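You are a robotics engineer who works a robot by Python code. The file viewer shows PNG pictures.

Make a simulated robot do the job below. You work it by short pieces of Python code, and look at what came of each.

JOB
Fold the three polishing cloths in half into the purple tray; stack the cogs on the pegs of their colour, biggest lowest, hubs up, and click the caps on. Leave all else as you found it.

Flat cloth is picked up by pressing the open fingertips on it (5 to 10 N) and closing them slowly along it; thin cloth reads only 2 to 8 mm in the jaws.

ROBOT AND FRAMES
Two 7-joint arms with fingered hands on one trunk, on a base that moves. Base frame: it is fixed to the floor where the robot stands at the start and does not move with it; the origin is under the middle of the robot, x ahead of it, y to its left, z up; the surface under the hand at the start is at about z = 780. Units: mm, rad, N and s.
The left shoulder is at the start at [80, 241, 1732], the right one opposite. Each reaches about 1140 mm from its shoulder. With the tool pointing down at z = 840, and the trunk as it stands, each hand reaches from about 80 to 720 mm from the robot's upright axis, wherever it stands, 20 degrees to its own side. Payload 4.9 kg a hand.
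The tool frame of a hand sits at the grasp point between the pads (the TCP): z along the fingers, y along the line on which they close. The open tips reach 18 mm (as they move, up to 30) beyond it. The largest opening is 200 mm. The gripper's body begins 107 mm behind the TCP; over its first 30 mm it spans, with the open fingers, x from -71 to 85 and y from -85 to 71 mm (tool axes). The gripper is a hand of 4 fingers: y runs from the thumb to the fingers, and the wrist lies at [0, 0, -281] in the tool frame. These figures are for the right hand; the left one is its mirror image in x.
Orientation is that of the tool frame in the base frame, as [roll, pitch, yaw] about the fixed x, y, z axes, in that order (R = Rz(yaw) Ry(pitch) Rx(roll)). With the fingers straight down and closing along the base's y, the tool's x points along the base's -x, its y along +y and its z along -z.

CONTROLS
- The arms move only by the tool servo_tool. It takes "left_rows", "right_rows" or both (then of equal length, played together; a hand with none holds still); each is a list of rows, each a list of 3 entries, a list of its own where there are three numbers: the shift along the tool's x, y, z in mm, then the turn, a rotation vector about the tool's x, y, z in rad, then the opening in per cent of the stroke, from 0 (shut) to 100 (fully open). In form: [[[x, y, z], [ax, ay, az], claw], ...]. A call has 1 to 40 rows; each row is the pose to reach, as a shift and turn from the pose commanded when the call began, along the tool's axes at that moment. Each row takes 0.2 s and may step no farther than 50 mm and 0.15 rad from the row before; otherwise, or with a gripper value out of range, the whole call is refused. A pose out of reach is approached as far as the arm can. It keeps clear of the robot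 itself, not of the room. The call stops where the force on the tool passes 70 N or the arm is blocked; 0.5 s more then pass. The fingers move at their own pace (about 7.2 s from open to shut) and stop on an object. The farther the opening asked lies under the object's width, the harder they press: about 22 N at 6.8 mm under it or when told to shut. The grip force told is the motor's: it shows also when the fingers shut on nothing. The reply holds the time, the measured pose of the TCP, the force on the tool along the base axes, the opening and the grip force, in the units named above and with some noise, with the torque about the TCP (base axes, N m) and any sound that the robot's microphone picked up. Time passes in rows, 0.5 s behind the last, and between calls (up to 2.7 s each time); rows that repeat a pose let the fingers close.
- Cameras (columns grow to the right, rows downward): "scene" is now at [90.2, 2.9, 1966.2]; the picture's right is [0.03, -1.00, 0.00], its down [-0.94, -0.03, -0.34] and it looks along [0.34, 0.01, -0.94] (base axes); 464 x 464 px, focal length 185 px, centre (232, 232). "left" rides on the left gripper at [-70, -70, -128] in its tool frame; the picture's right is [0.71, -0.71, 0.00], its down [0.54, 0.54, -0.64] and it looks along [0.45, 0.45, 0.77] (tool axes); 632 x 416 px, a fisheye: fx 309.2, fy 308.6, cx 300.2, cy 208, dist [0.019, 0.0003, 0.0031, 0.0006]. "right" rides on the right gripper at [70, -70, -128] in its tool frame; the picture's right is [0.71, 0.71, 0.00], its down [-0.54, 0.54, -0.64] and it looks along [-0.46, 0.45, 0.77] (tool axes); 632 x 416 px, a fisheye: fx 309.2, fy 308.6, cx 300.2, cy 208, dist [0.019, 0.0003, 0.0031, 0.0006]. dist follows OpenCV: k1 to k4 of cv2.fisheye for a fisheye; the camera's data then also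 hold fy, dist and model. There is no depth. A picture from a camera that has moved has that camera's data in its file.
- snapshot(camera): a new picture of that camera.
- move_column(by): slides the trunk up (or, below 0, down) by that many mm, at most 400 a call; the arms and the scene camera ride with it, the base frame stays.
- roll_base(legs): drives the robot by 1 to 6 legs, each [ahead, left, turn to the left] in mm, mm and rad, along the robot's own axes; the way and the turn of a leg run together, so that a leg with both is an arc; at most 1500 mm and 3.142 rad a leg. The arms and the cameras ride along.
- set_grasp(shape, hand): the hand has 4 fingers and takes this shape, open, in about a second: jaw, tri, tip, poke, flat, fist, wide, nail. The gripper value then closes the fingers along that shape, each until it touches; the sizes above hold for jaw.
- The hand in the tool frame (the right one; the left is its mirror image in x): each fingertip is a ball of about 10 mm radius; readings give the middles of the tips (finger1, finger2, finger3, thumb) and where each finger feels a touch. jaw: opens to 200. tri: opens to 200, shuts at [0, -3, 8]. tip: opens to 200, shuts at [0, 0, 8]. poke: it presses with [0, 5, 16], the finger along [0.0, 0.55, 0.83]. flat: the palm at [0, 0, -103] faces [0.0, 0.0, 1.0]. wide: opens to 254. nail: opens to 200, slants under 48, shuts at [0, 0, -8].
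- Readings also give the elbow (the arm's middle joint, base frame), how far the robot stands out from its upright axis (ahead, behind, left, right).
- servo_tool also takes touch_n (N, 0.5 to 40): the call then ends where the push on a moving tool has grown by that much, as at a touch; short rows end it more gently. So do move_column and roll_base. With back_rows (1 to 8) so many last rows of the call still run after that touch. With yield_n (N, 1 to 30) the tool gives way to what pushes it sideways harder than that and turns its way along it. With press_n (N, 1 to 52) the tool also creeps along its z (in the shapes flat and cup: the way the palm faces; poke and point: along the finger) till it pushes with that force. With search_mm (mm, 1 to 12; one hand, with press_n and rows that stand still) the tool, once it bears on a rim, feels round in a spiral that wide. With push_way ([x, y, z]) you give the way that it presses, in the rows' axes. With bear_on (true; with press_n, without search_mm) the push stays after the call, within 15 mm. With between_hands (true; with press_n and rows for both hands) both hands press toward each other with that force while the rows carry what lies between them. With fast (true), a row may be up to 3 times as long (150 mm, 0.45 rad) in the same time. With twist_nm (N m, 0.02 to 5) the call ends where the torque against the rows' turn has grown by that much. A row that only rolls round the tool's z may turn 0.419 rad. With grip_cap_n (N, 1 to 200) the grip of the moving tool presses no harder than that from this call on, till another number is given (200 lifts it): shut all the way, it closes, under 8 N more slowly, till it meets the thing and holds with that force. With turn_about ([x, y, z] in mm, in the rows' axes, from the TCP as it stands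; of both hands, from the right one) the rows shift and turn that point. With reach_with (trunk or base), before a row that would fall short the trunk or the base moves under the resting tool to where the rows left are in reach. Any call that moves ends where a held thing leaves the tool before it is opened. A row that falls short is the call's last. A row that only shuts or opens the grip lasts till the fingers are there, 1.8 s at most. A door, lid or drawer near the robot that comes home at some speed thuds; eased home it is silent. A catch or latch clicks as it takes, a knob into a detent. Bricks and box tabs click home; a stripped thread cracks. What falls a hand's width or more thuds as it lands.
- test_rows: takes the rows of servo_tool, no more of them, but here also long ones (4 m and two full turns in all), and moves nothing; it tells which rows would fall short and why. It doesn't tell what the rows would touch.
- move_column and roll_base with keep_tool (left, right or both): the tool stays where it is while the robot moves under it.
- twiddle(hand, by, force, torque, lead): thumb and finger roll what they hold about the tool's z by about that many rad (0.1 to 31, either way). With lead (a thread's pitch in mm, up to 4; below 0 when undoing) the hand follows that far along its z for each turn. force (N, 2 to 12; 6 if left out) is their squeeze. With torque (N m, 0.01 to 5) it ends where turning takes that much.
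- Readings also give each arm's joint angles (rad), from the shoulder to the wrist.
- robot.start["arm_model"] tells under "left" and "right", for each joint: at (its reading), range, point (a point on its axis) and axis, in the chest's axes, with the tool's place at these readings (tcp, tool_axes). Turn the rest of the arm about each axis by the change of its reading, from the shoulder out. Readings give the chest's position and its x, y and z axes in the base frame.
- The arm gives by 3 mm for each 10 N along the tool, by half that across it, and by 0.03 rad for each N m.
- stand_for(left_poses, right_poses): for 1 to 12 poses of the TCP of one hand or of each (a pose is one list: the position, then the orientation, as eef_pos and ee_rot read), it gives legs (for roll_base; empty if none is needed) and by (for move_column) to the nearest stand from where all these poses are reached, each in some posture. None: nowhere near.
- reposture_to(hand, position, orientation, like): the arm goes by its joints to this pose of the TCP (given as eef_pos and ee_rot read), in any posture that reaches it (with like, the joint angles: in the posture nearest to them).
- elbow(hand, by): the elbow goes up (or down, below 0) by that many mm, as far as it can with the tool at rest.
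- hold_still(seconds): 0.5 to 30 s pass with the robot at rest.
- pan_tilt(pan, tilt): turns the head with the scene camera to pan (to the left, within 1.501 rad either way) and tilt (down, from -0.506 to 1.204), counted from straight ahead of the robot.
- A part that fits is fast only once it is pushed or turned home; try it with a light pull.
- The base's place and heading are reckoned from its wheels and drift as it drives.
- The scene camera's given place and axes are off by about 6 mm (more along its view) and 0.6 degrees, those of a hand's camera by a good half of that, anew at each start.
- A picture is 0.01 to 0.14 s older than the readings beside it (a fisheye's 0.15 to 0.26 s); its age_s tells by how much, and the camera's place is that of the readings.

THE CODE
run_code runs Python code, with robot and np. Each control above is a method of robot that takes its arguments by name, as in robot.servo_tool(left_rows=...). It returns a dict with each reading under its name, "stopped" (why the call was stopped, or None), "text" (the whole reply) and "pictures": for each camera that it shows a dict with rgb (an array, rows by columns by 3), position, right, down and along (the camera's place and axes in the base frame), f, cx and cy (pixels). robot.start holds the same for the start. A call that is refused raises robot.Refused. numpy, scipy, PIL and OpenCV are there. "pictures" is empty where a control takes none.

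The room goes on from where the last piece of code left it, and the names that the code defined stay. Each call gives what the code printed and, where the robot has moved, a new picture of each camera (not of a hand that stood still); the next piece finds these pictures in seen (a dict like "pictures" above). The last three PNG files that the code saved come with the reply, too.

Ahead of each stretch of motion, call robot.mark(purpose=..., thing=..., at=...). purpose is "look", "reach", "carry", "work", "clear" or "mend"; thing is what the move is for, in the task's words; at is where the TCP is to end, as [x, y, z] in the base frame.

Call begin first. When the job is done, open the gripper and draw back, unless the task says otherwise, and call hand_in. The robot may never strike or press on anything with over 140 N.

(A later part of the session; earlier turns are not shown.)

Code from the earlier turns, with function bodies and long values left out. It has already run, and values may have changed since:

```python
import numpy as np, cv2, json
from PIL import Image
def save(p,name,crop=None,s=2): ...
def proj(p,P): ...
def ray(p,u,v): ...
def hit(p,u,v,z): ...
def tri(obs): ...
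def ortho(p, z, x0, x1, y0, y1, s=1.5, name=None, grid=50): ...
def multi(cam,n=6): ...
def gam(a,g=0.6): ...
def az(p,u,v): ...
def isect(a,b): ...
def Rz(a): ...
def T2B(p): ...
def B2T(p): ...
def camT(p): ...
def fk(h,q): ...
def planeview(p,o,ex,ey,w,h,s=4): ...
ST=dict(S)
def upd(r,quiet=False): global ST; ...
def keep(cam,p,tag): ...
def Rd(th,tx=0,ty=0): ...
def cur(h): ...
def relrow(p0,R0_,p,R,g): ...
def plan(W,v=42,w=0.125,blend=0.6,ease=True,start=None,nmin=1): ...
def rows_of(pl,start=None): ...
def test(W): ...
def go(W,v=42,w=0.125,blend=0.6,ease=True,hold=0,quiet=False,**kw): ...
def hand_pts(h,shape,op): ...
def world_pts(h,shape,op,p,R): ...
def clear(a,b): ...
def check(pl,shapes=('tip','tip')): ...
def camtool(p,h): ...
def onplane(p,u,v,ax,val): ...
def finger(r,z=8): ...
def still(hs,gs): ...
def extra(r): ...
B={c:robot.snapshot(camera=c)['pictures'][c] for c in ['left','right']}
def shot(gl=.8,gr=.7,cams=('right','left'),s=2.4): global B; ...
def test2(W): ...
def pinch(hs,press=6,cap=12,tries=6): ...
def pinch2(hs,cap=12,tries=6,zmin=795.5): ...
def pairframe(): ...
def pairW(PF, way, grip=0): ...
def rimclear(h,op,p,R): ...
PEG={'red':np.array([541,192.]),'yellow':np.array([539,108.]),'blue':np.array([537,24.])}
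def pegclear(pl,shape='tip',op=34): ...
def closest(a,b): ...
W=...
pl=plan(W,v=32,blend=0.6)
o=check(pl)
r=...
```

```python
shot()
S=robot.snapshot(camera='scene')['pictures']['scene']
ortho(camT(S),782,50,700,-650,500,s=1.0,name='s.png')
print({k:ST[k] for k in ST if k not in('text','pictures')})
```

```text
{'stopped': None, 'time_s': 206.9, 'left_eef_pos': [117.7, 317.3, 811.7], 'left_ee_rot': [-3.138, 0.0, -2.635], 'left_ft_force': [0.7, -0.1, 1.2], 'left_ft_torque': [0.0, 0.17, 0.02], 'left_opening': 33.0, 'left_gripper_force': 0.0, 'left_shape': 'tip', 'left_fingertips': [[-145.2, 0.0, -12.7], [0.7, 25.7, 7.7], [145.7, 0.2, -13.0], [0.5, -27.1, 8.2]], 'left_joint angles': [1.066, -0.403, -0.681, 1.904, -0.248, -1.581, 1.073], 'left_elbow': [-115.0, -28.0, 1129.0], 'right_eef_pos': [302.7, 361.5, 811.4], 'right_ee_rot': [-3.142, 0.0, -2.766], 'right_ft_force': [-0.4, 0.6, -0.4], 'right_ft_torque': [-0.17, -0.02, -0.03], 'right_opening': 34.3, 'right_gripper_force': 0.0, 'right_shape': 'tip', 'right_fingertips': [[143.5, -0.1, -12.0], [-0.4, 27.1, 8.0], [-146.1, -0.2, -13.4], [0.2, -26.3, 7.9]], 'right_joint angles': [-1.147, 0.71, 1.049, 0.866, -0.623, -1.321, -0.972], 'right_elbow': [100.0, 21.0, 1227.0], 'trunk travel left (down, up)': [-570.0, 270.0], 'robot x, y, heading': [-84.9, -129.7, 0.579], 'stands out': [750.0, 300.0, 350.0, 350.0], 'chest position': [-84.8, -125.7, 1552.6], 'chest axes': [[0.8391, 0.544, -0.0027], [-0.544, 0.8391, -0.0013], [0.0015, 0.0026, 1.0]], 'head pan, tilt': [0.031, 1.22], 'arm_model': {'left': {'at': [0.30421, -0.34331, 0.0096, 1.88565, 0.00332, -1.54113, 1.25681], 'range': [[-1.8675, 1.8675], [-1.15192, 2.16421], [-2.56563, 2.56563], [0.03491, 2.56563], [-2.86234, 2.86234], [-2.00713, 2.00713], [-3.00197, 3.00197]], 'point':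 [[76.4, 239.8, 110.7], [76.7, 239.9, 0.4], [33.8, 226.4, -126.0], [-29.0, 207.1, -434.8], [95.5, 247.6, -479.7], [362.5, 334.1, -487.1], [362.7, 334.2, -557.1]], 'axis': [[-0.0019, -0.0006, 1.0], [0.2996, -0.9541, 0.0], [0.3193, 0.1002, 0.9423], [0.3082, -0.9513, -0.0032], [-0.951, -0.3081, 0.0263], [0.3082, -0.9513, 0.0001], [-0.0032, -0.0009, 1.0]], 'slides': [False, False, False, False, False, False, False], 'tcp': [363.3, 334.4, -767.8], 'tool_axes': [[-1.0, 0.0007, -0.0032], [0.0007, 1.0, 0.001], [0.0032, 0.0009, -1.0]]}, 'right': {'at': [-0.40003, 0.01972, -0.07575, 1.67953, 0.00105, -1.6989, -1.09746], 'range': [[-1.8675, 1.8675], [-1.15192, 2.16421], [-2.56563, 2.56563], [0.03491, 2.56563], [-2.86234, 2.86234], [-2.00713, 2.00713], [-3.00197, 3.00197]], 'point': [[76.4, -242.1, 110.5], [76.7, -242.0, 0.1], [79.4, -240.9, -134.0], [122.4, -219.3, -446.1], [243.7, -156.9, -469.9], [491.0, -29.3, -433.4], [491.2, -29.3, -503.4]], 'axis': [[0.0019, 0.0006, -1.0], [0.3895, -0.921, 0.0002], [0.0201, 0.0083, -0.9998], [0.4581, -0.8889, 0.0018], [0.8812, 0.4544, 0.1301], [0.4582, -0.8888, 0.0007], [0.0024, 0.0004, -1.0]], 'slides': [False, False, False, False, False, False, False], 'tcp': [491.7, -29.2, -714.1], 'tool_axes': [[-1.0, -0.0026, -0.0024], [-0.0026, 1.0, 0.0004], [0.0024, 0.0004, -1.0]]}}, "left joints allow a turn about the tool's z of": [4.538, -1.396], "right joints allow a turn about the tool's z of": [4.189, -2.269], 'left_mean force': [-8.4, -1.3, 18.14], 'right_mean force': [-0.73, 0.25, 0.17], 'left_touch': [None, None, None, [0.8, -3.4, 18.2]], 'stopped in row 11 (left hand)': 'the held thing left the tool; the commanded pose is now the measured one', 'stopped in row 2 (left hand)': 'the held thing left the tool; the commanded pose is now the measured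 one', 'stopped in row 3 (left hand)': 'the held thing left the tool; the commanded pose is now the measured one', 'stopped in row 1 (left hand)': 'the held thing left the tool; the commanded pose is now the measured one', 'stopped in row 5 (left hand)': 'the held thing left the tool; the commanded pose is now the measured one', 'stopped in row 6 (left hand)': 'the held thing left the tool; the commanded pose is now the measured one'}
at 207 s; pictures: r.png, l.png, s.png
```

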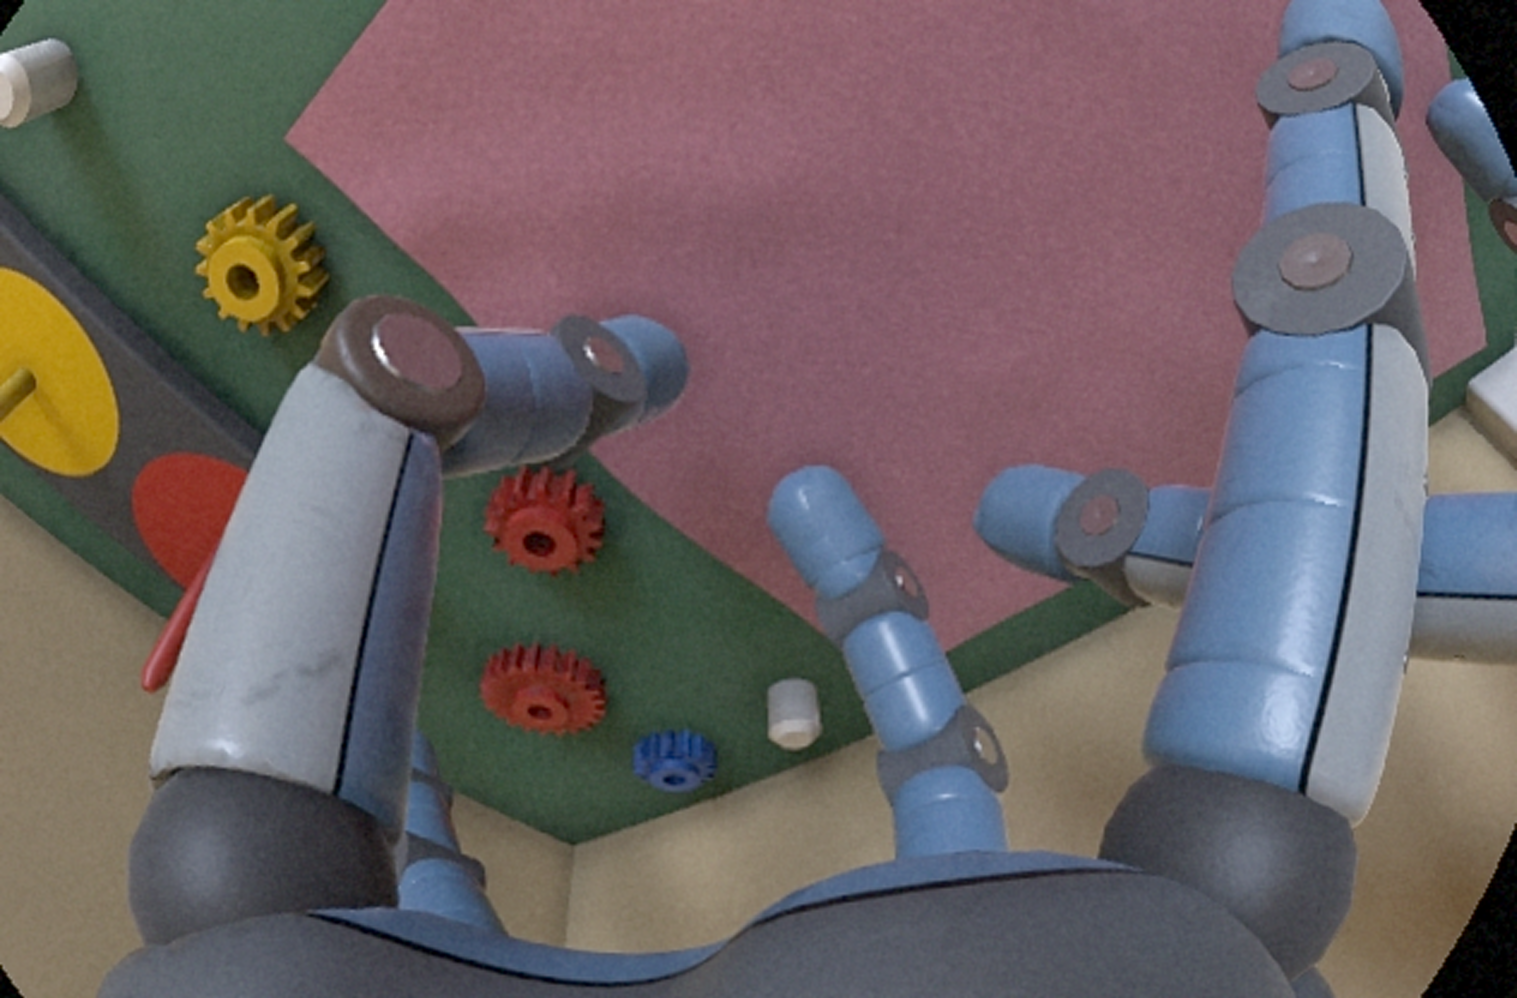

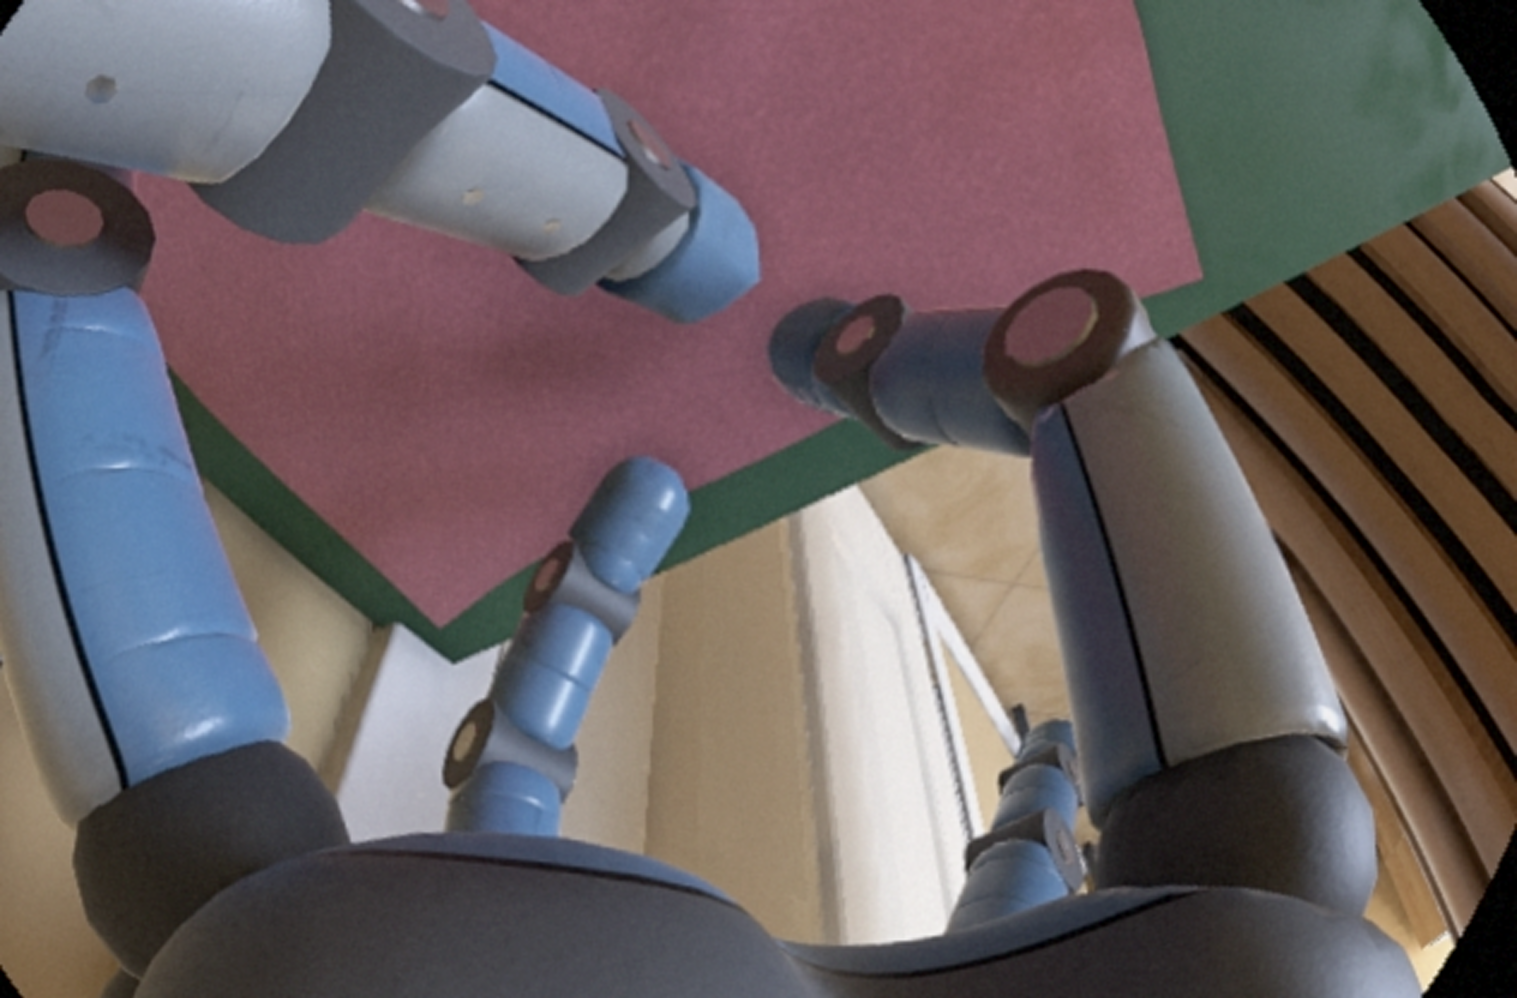

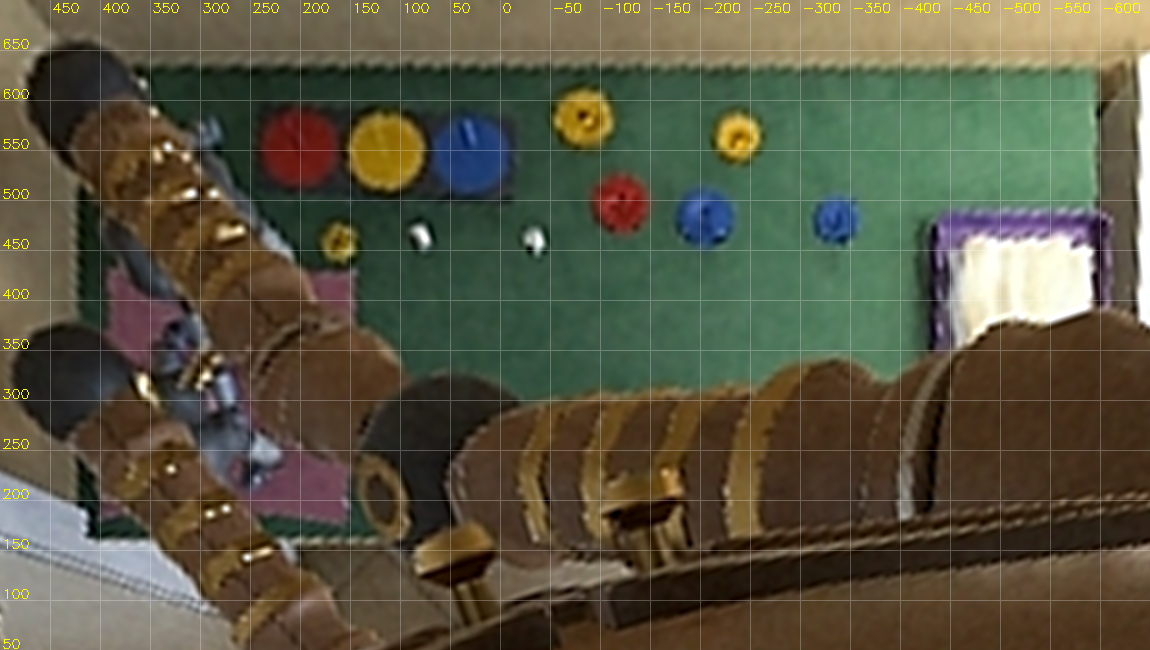

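```python
r_=camT(B['right']); l_=camT(B['left'])
keep('right',B['right'],'pinkhover2'); keep('left',B['left'],'pinkhover2')
def px(x,y,s=2.4): return ((x+.5)/s-.5,(y+.5)/s-.5)
for n,(c,x,y) in dict(FR=(r_,287,137),FL=(r_,948,651),NLr=(r_,1487,345),NL=(l_,442,627),NR=(l_,1201,277)).items(): print(n,hit(c,*px(x,y),782.5).round(1))
for n,(x,y,z) in dict(sy=(243,281,798),sr=(540,544,798),mr=(541,711,798),sb=(675,778,798),cap=(795,733,803)).items(): print(n,hit(r_,*px(x,y),z).round(1))
```

```text
FR [419.  141.6 782.5]
FL [395.6 390.7 782.5]
NLr [168.3 400.6 782.5]
NL [177.6 400.6 782.5]
NR [171.2 146.2 782.5]
sy [446.1 156.2 798. ]
sr [451.  257.4 798. ]
mr [513.2 310.  798. ]
sb [508.2 373.4 798. ]
cap [448.6 369.4 803. ]
at 207 s; pictures: none, as the robot has not moved
```

```python
robot.mark(purpose='reach',thing='pink polishing cloth',at=T2B(np.array([392,264.,799])).tolist())
r=go({'left':[((202.2,272.8,803.5),Rd(13),17)],'right':[((392,264.3,803.5),Rd(5),17)]},v=10,quiet=True)
r=upd(robot.servo_tool(**still(['left','right'],[17]*8),press_n=8)); extra(r)
```

```text
t=209.7 stopped=None
 left T[202.5 272.9 800. ] F[-0.6 -0.1  7.8] open 34.7 grip 0.1
 right T[391.6 265.4 799.6] F[-0.4 -1.5  8.6] open 34.3 grip 0.1
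[]
at 210 s; pictures: scene, right, left
```

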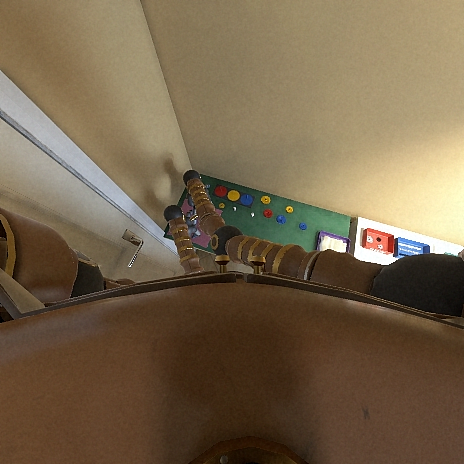

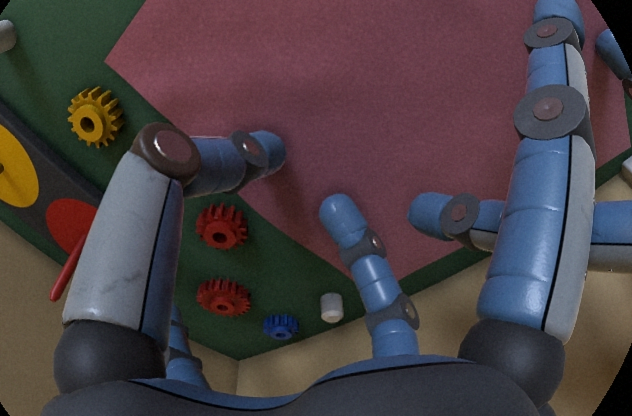

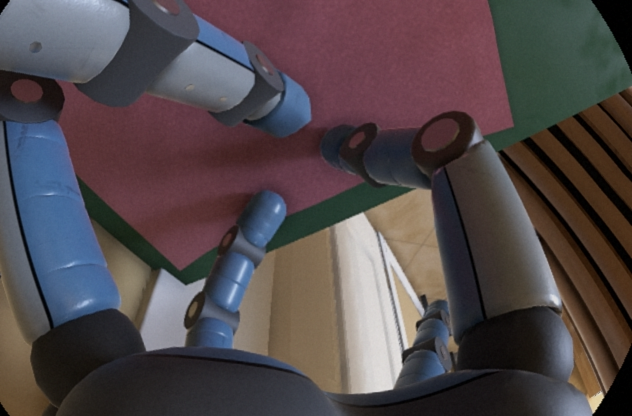

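```python
robot.mark(purpose='work',thing='pink polishing cloth',at=T2B(np.array([392,265.,798])).tolist())
hs=['left','right']
r=upd(robot.servo_tool(**{h+'_rows':[[[0,0,d],[0,0,0],0.] for d in(1.5,3,3)] for h in hs},grip_cap_n=12))
for i in range(4):
    if not r['stopped'] and all(r[h+'_gripper_force']>5 for h in hs): break
    kw={}
    for h in hs:
        z=cur(h)[0][2]; d=float(np.clip(3.5 if r['stopped'] else (8-r[h+'_ft_force'][2])*0.3,0,max(0,z-794.5)))
        kw[h+'_rows']=[[[0,0,d],[0,0,0],0.]]*3
    r=upd(robot.servo_tool(**kw,grip_cap_n=12))
for h in hs: print(h,r[h+'_fingertips'])
extra(r); shot()
```

```text
t=211.7 stopped=stopped in row 3 (left hand): the held thing left the tool; the commanded pose is now the measured one
 left T[202.9 273.3 800.8] F[ 0.2 -2.6 10.7] open 0.0 grip 0.0
 right T[391.4 269.  800. ] F[-1.3  2.3  5.3] open 10.2 grip 2.8
t=213.2 stopped=None
 left T[203.  274.2 800.5] F[-1.2 -1.4 19.6] open 0.0 grip 12.1
 right T[391.5 267.1 798.6] F[-0.6 -0.4 10.2] open 2.4 grip 12.2
left [[-126.7, 0.4, 1.8], [1.5, 8.4, 8.3], [120.0, 0.3, 3.6], [-0.2, -5.4, 8.8]]
right [[133.5, 0.1, -3.9], [-0.4, -3.0, 7.3], [-132.0, -0.1, -1.7], [0.2, -16.0, 7.2]]
[]
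at 213 s; pictures: scene, right, left, r.png, l.png
```

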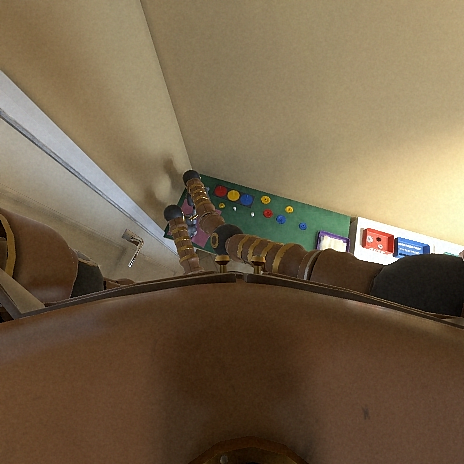

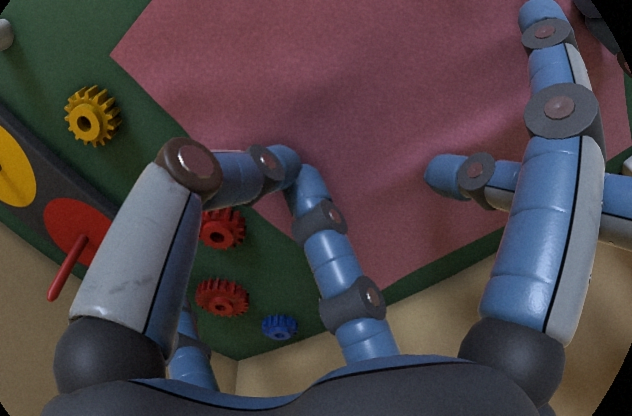

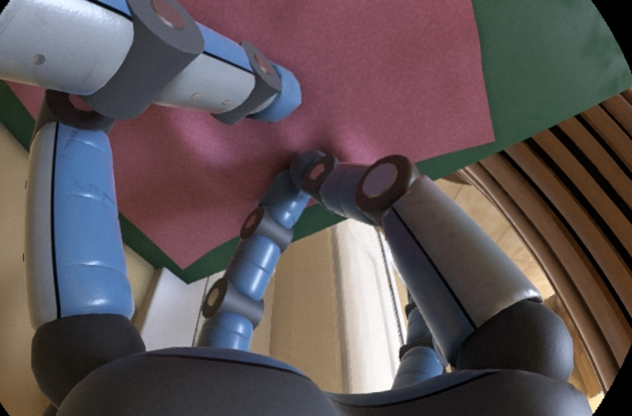

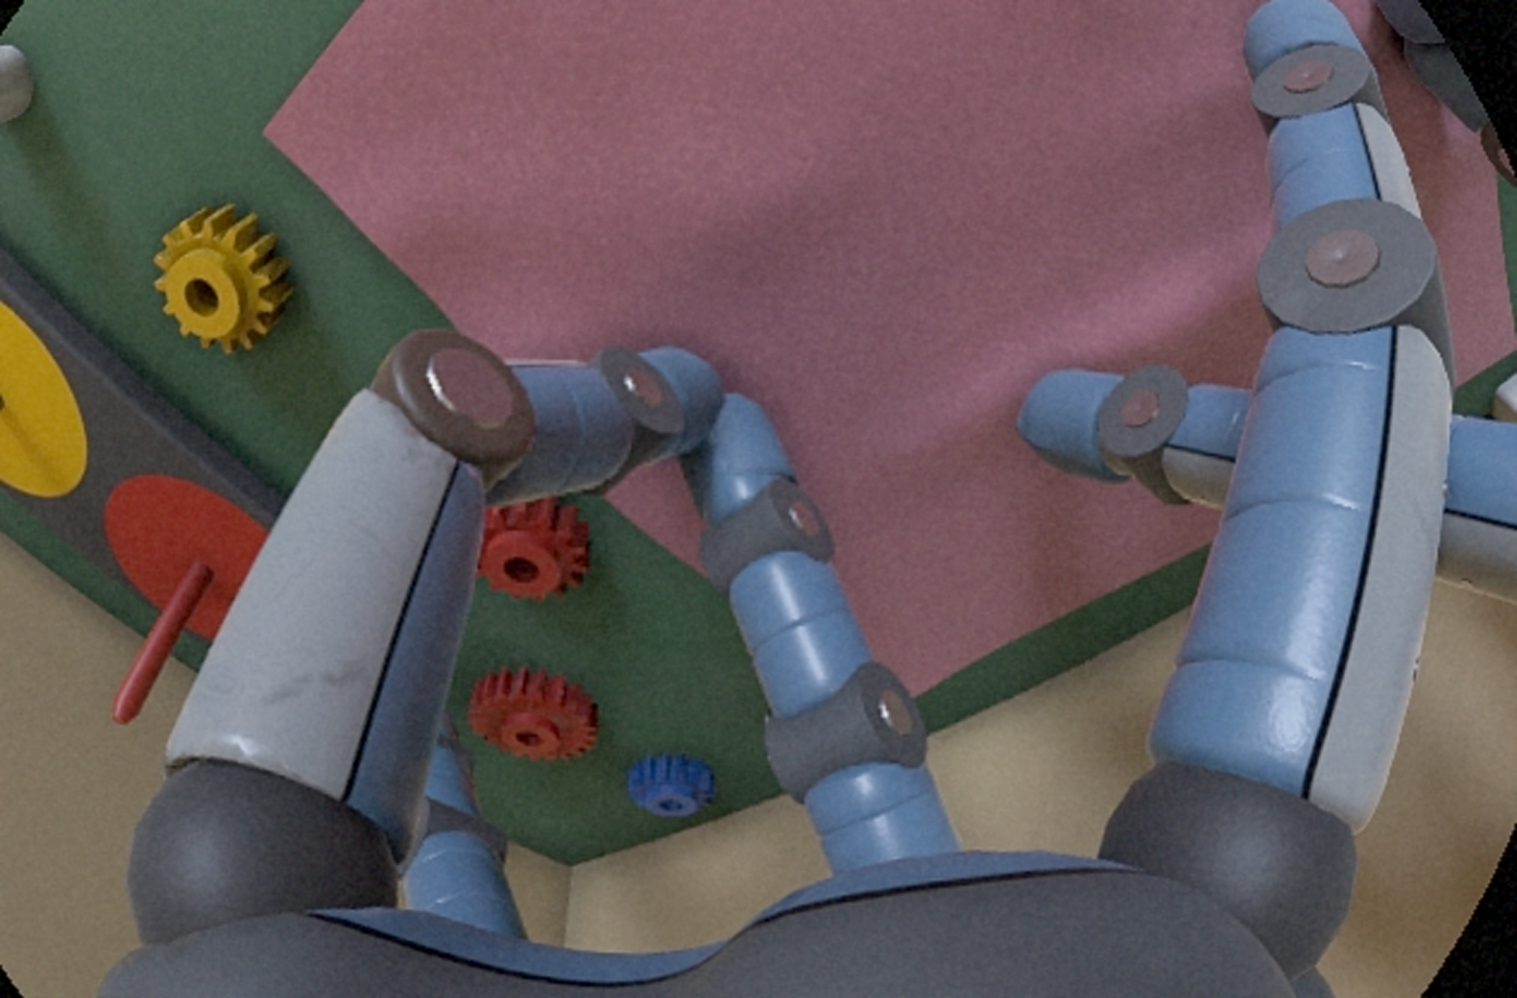

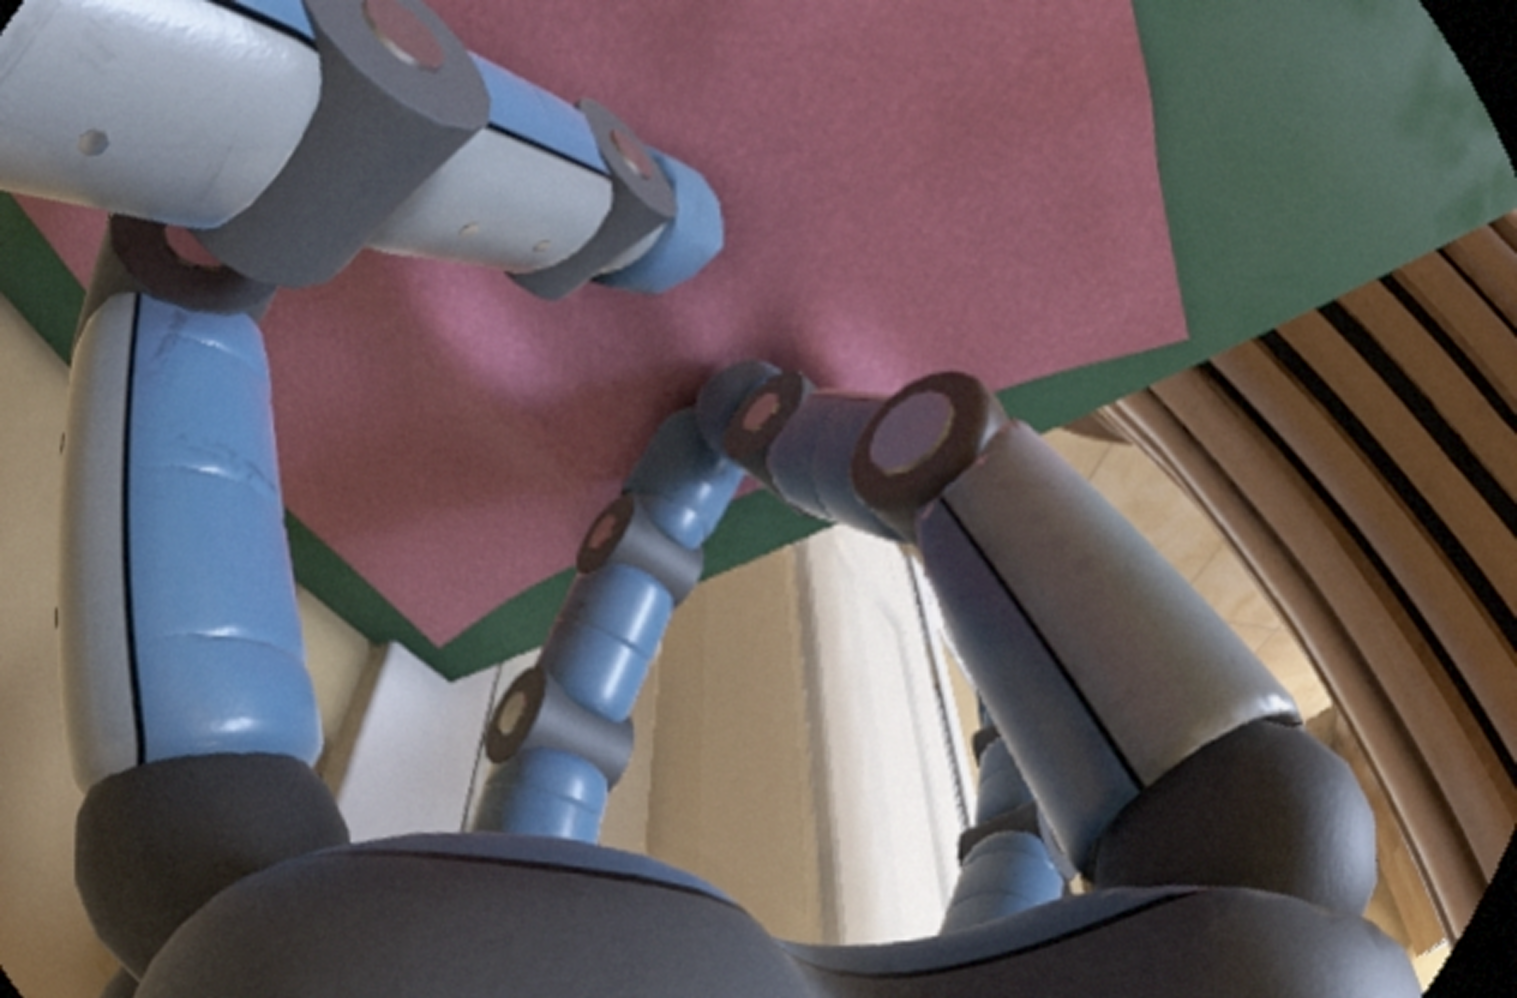

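```python
robot.mark(purpose='carry',thing='pink polishing cloth',at=T2B(np.array([392,266.,812])).tolist())
pl_,Rl=cur('left'); pr_,Rr=cur('right')
r=go({'left':[((202.5,273.5,813),Rd(13),0)],'right':[((391.7,267,813),Rd(5),0)]},v=6)
for h in hs: print(h,r[h+'_fingertips'])
extra(r); shot()
```

```text
t=214.3 stopped=stopped in row 4 (right hand): the held thing left the tool; the commanded pose is now the measured one
 left T[202.8 272.9 806.1] F[-1.2  0.2  0.7] open 0.0 grip 11.3
 right T[392.4 266.6 807.4] F[ 0.7  0.4 -2.8] open 0.0 grip 0.1
left [[-118.6, -0.3, 4.4], [0.2, 7.6, 9.4], [115.4, 0.4, 5.8], [0.7, -5.7, 7.4]]
right [[143.7, -0.3, -11.3], [-0.1, 1.5, 8.6], [-137.5, -0.3, -6.3], [-0.4, -15.2, 9.5]]
[]
at 215 s; pictures: scene, right, left, r.png, l.png
```

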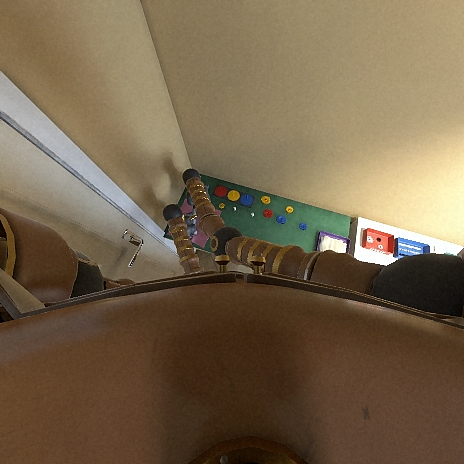

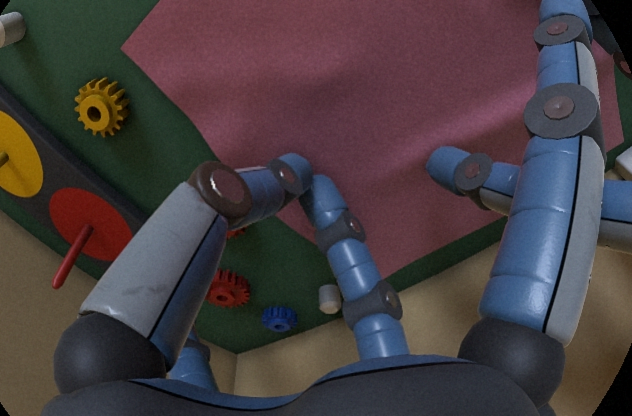

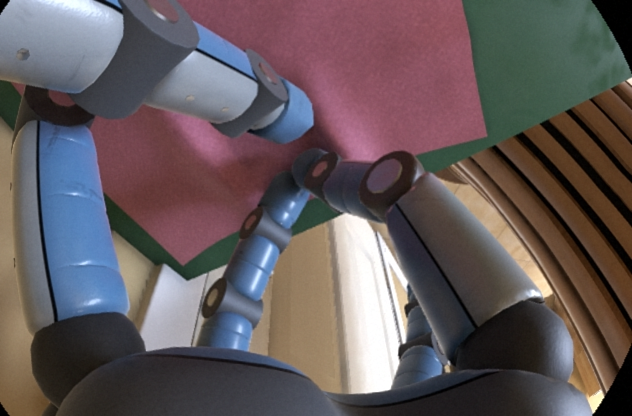

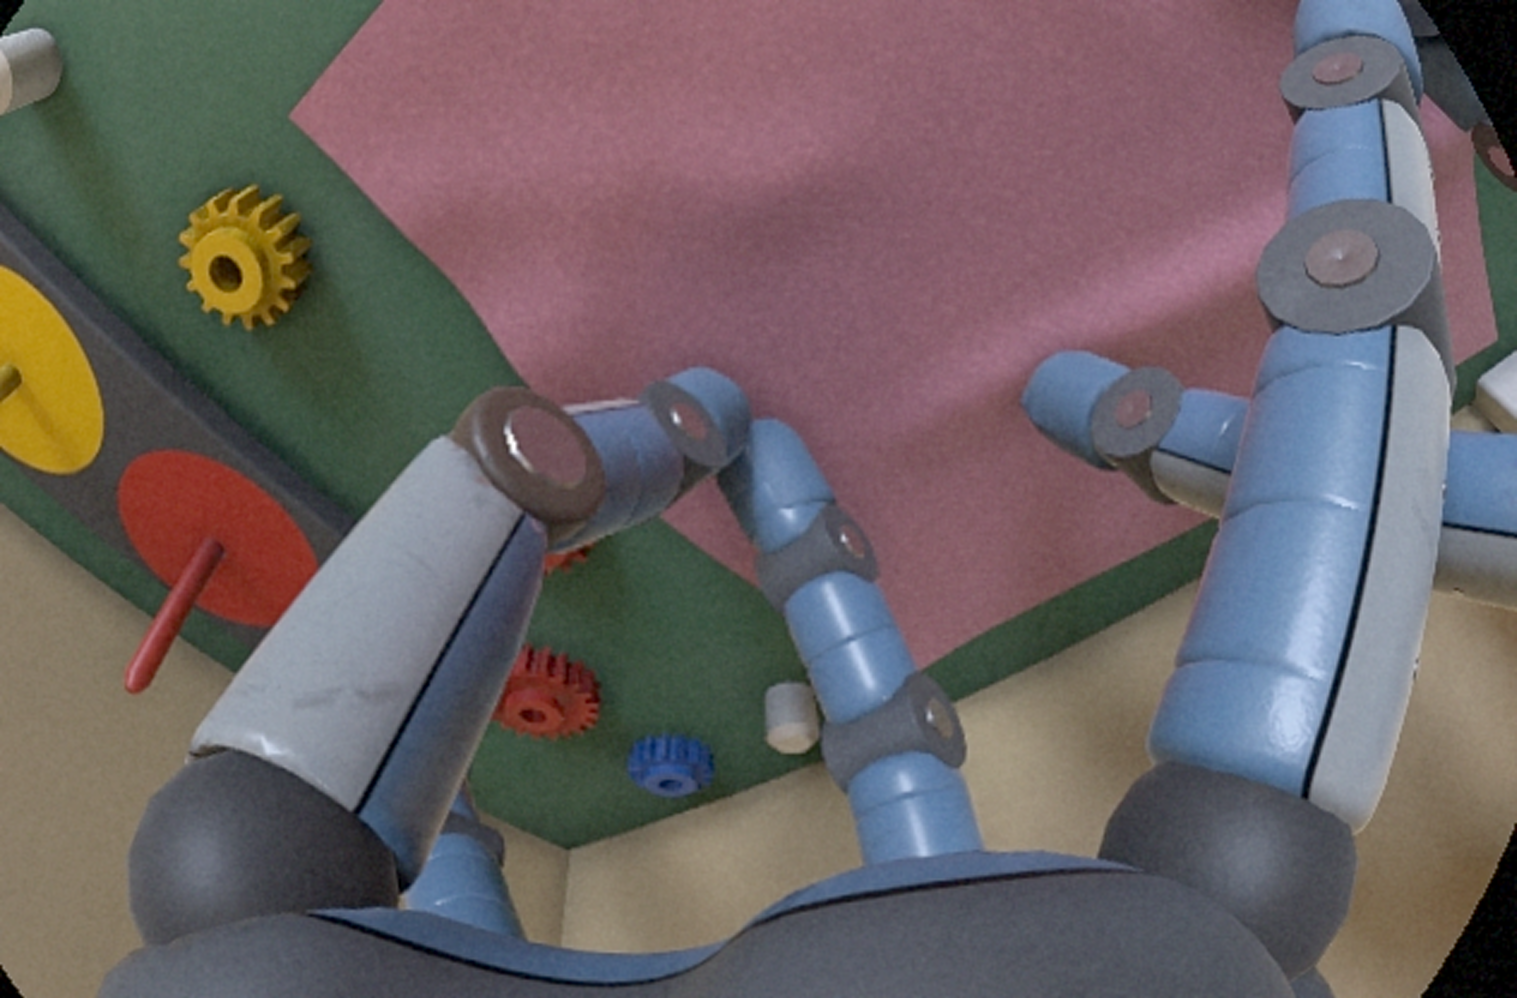

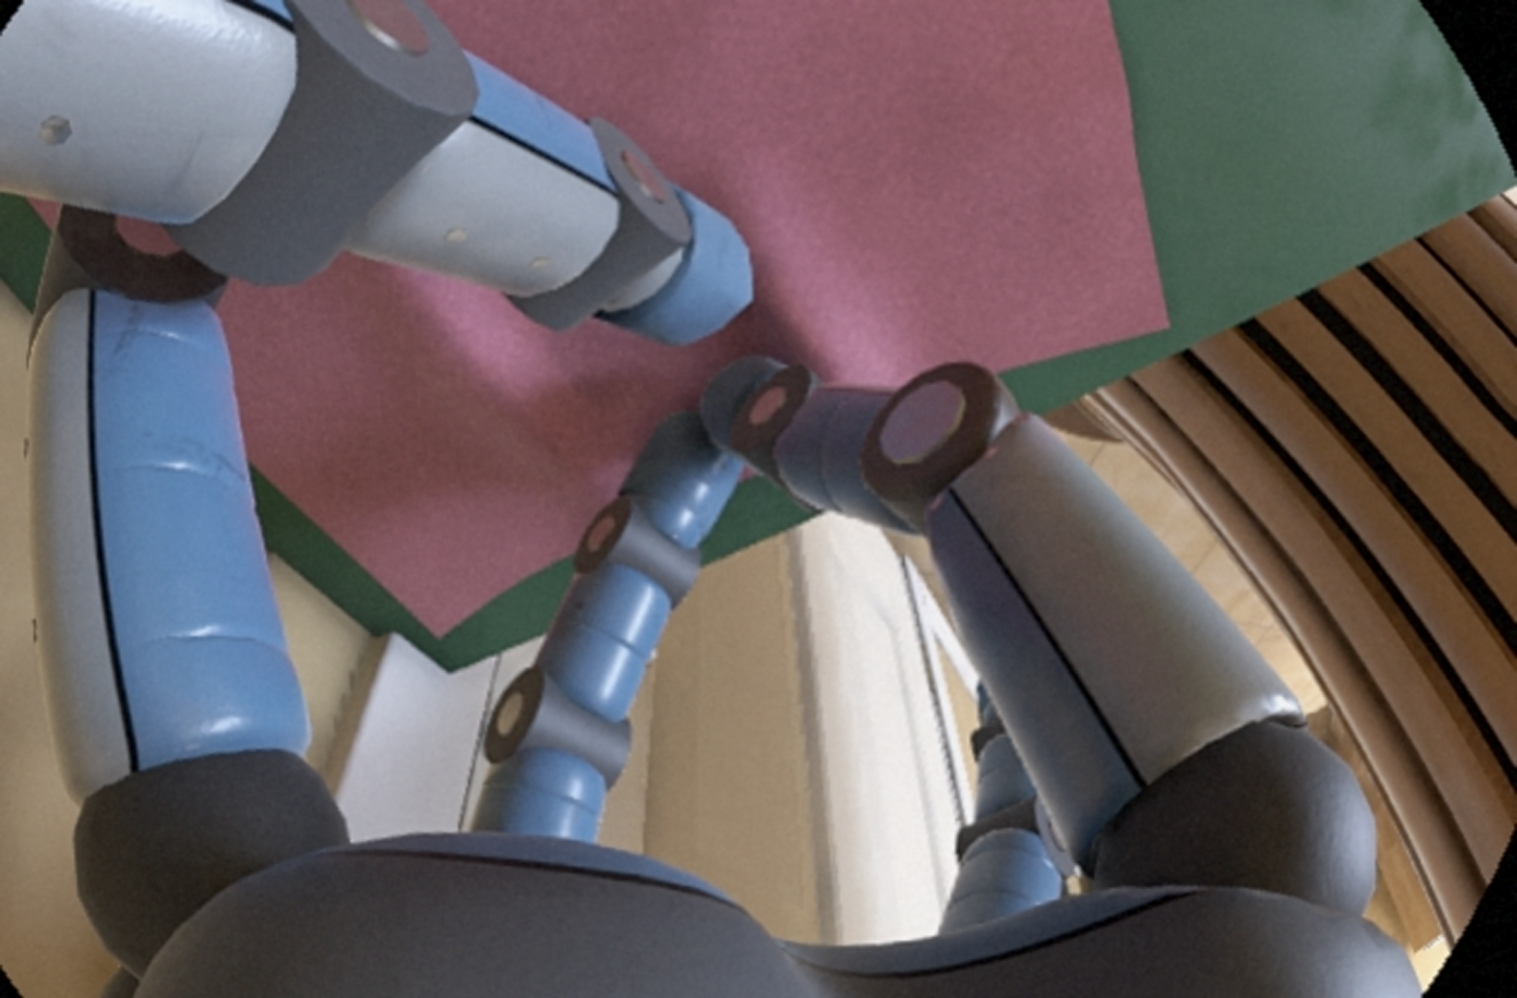

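```python
r_=camT(multi('right',4)); l_=camT(multi('left',4))
for n,(c,x,y) in dict(FR=(r_,290,117),NLr=(r_,1497,338),NL=(l_,440,637),NR=(l_,1168,325),k1=(r_,445,275),k2=(r_,520,380),k3=(r_,665,520),k4=(r_,750,580),k5=(r_,925,665)).items(): print(n,hit(c,*px(x,y),782.5).round(1))
a=ortho(r_,783,140,470,110,430,s=2.2); b=ortho(l_,783,140,470,110,430,s=2.2)
def enh(a):
    g=a.astype(float); return np.clip((g-40)*1.9,0,255).astype(np.uint8)
Image.fromarray(np.hstack([enh(a),enh(b)])).save('o.png')
print(ST['text'])
```

```text
FR [413.  145.1 782.5]
NLr [167.3 400.2 782.5]
NL [177.3 400.5 782.5]
NR [167.5 161.8 782.5]
k1 [416.1 197.1 782.5]
k2 [423.8 228.1 782.5]
k3 [427.1 284.4 782.5]
k4 [423.9 318.  782.5]
k5 [404.1 391.4 782.5]
time_s: 214.3
left_eef_pos: [117.9, 318.9, 806.1]
left_ee_rot: [-3.138, -0.002, -2.627]
left_ft_force: [-1.2, -0.1, 0.7]
left_ft_torque: [-0.08, -0.15, -0.24]
left_opening: 0.0
left_gripper_force: 11.3
left_shape: tip
left_fingertips: [[-118.6, -0.3, 4.4], [0.2, 7.6, 9.4], [115.4, 0.4, 5.8], [0.7, -5.7, 7.4]]
left_joint angles: [1.065, -0.396, -0.679, 1.888, -0.243, -1.573, 1.086]
left_elbow: [-115.0, -25.0, 1128.0]
right_eef_pos: [301.6, 366.2, 807.4]
right_ee_rot: [-3.14, 0.0, -2.766]
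right_ft_force: [0.6, 0.6, -2.8]
right_ft_torque: [-0.2, 0.09, -0.06]
right_opening: 0.0
right_gripper_force: 0.1
right_shape: tip
right_fingertips: [[143.7, -0.3, -11.3], [-0.1, 1.5, 8.6], [-137.5, -0.3, -6.3], [-0.4, -15.2, 9.5]]
right_joint angles: [-1.122, 0.721, 1.028, 0.82, -0.627, -1.304, -0.955]
right_elbow: [107.0, 25.0, 1231.0]
left joints allow a turn about the tool's z of: [4.538, -1.571]
right joints allow a turn about the tool's z of: [4.014, -2.269]
trunk travel left (down, up): [-570.0, 270.0]
robot x, y, heading: [-84.8, -129.7, 0.579]
stands out: [750.0, 300.0, 350.0, 350.0]
chest position: [-84.9, -125.8, 1552.5]
chest axes: [[0.8391, 0.5439, -0.0025], [-0.5439, 0.8391, -0.0013], [0.0014, 0.0025, 1.0]]
head pan, tilt: [0.031, 1.22]
stopped in row 4 (right hand): the held thing left the tool; the commanded pose is now the measured one
at 215 s; pictures: o.png
```

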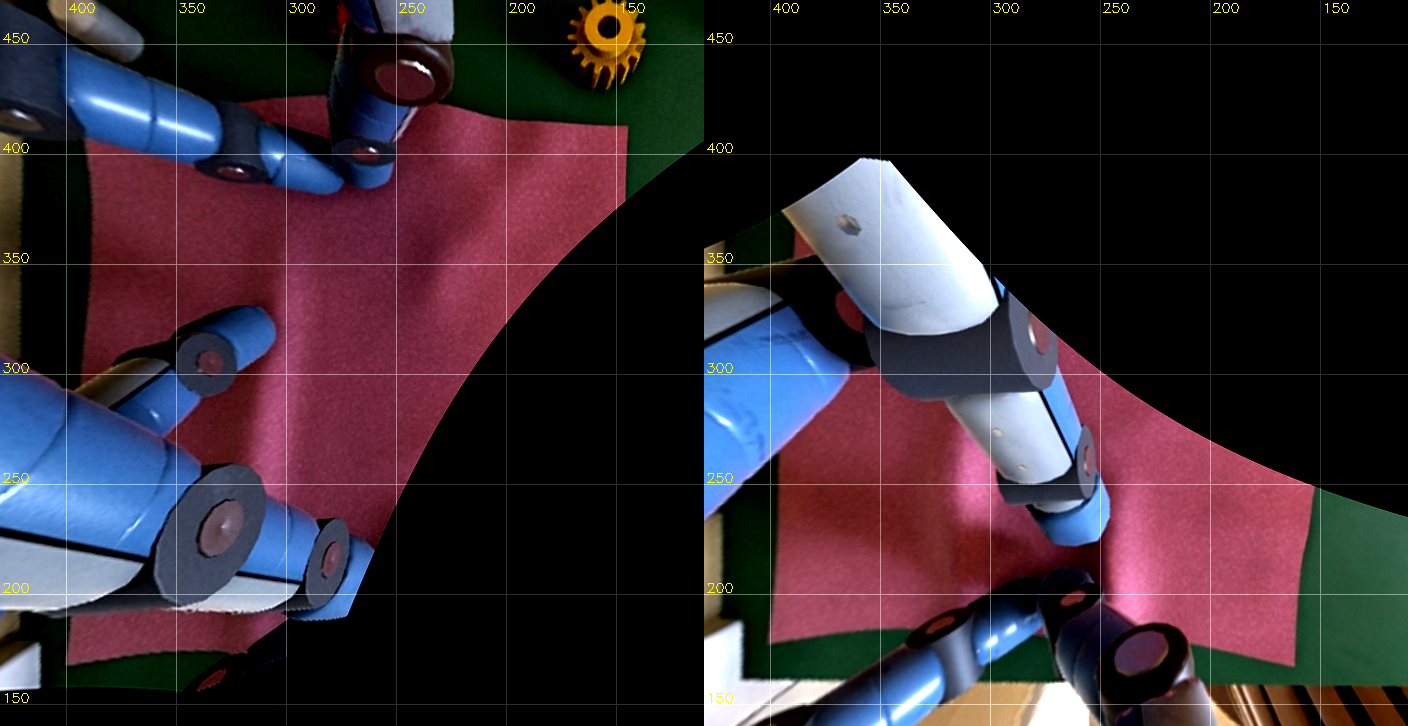

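```python
robot.mark(purpose='mend',thing='pink polishing cloth',at=T2B(np.array([392,266.,818])).tolist())
r=go({'left':[((202.5,275,820),Rd(13),32)],'right':[((391.7,266,820),Rd(5),32)]},v=6,hold=3)
for h in hs: print(h,r[h+'_fingertips'])
extra(r); shot()
def oo(z=783,box=(140,470,110,430),s=2.2):
    global r_,l_
    r_=camT(multi('right',4)); l_=camT(multi('left',4))
    Image.fromarray(np.hstack([enh(ortho(r_,z,*box,s=s)),enh(ortho(l_,z,*box,s=s))])).save('o.png')
oo()
```

```text
t=216.5 stopped=None
 left T[202.6 274.6 819.9] F[-0.7  0.9 -0.7] open 63.6 grip 0.1
 right T[391.4 266.2 820.2] F[-0.5 -1.  -1.8] open 63.2 grip 0.1
left [[-146.0, 0.3, -12.6], [0.0, 41.9, 7.5], [145.5, -0.2, -13.9], [0.1, -42.6, 7.7]]
right [[146.4, -0.1, -12.6], [-0.3, 42.5, 8.4], [-146.4, 0.7, -13.9], [0.4, -40.7, 7.9]]
[]
at 217 s; pictures: scene, right, left, r.png, l.png, o.png
```

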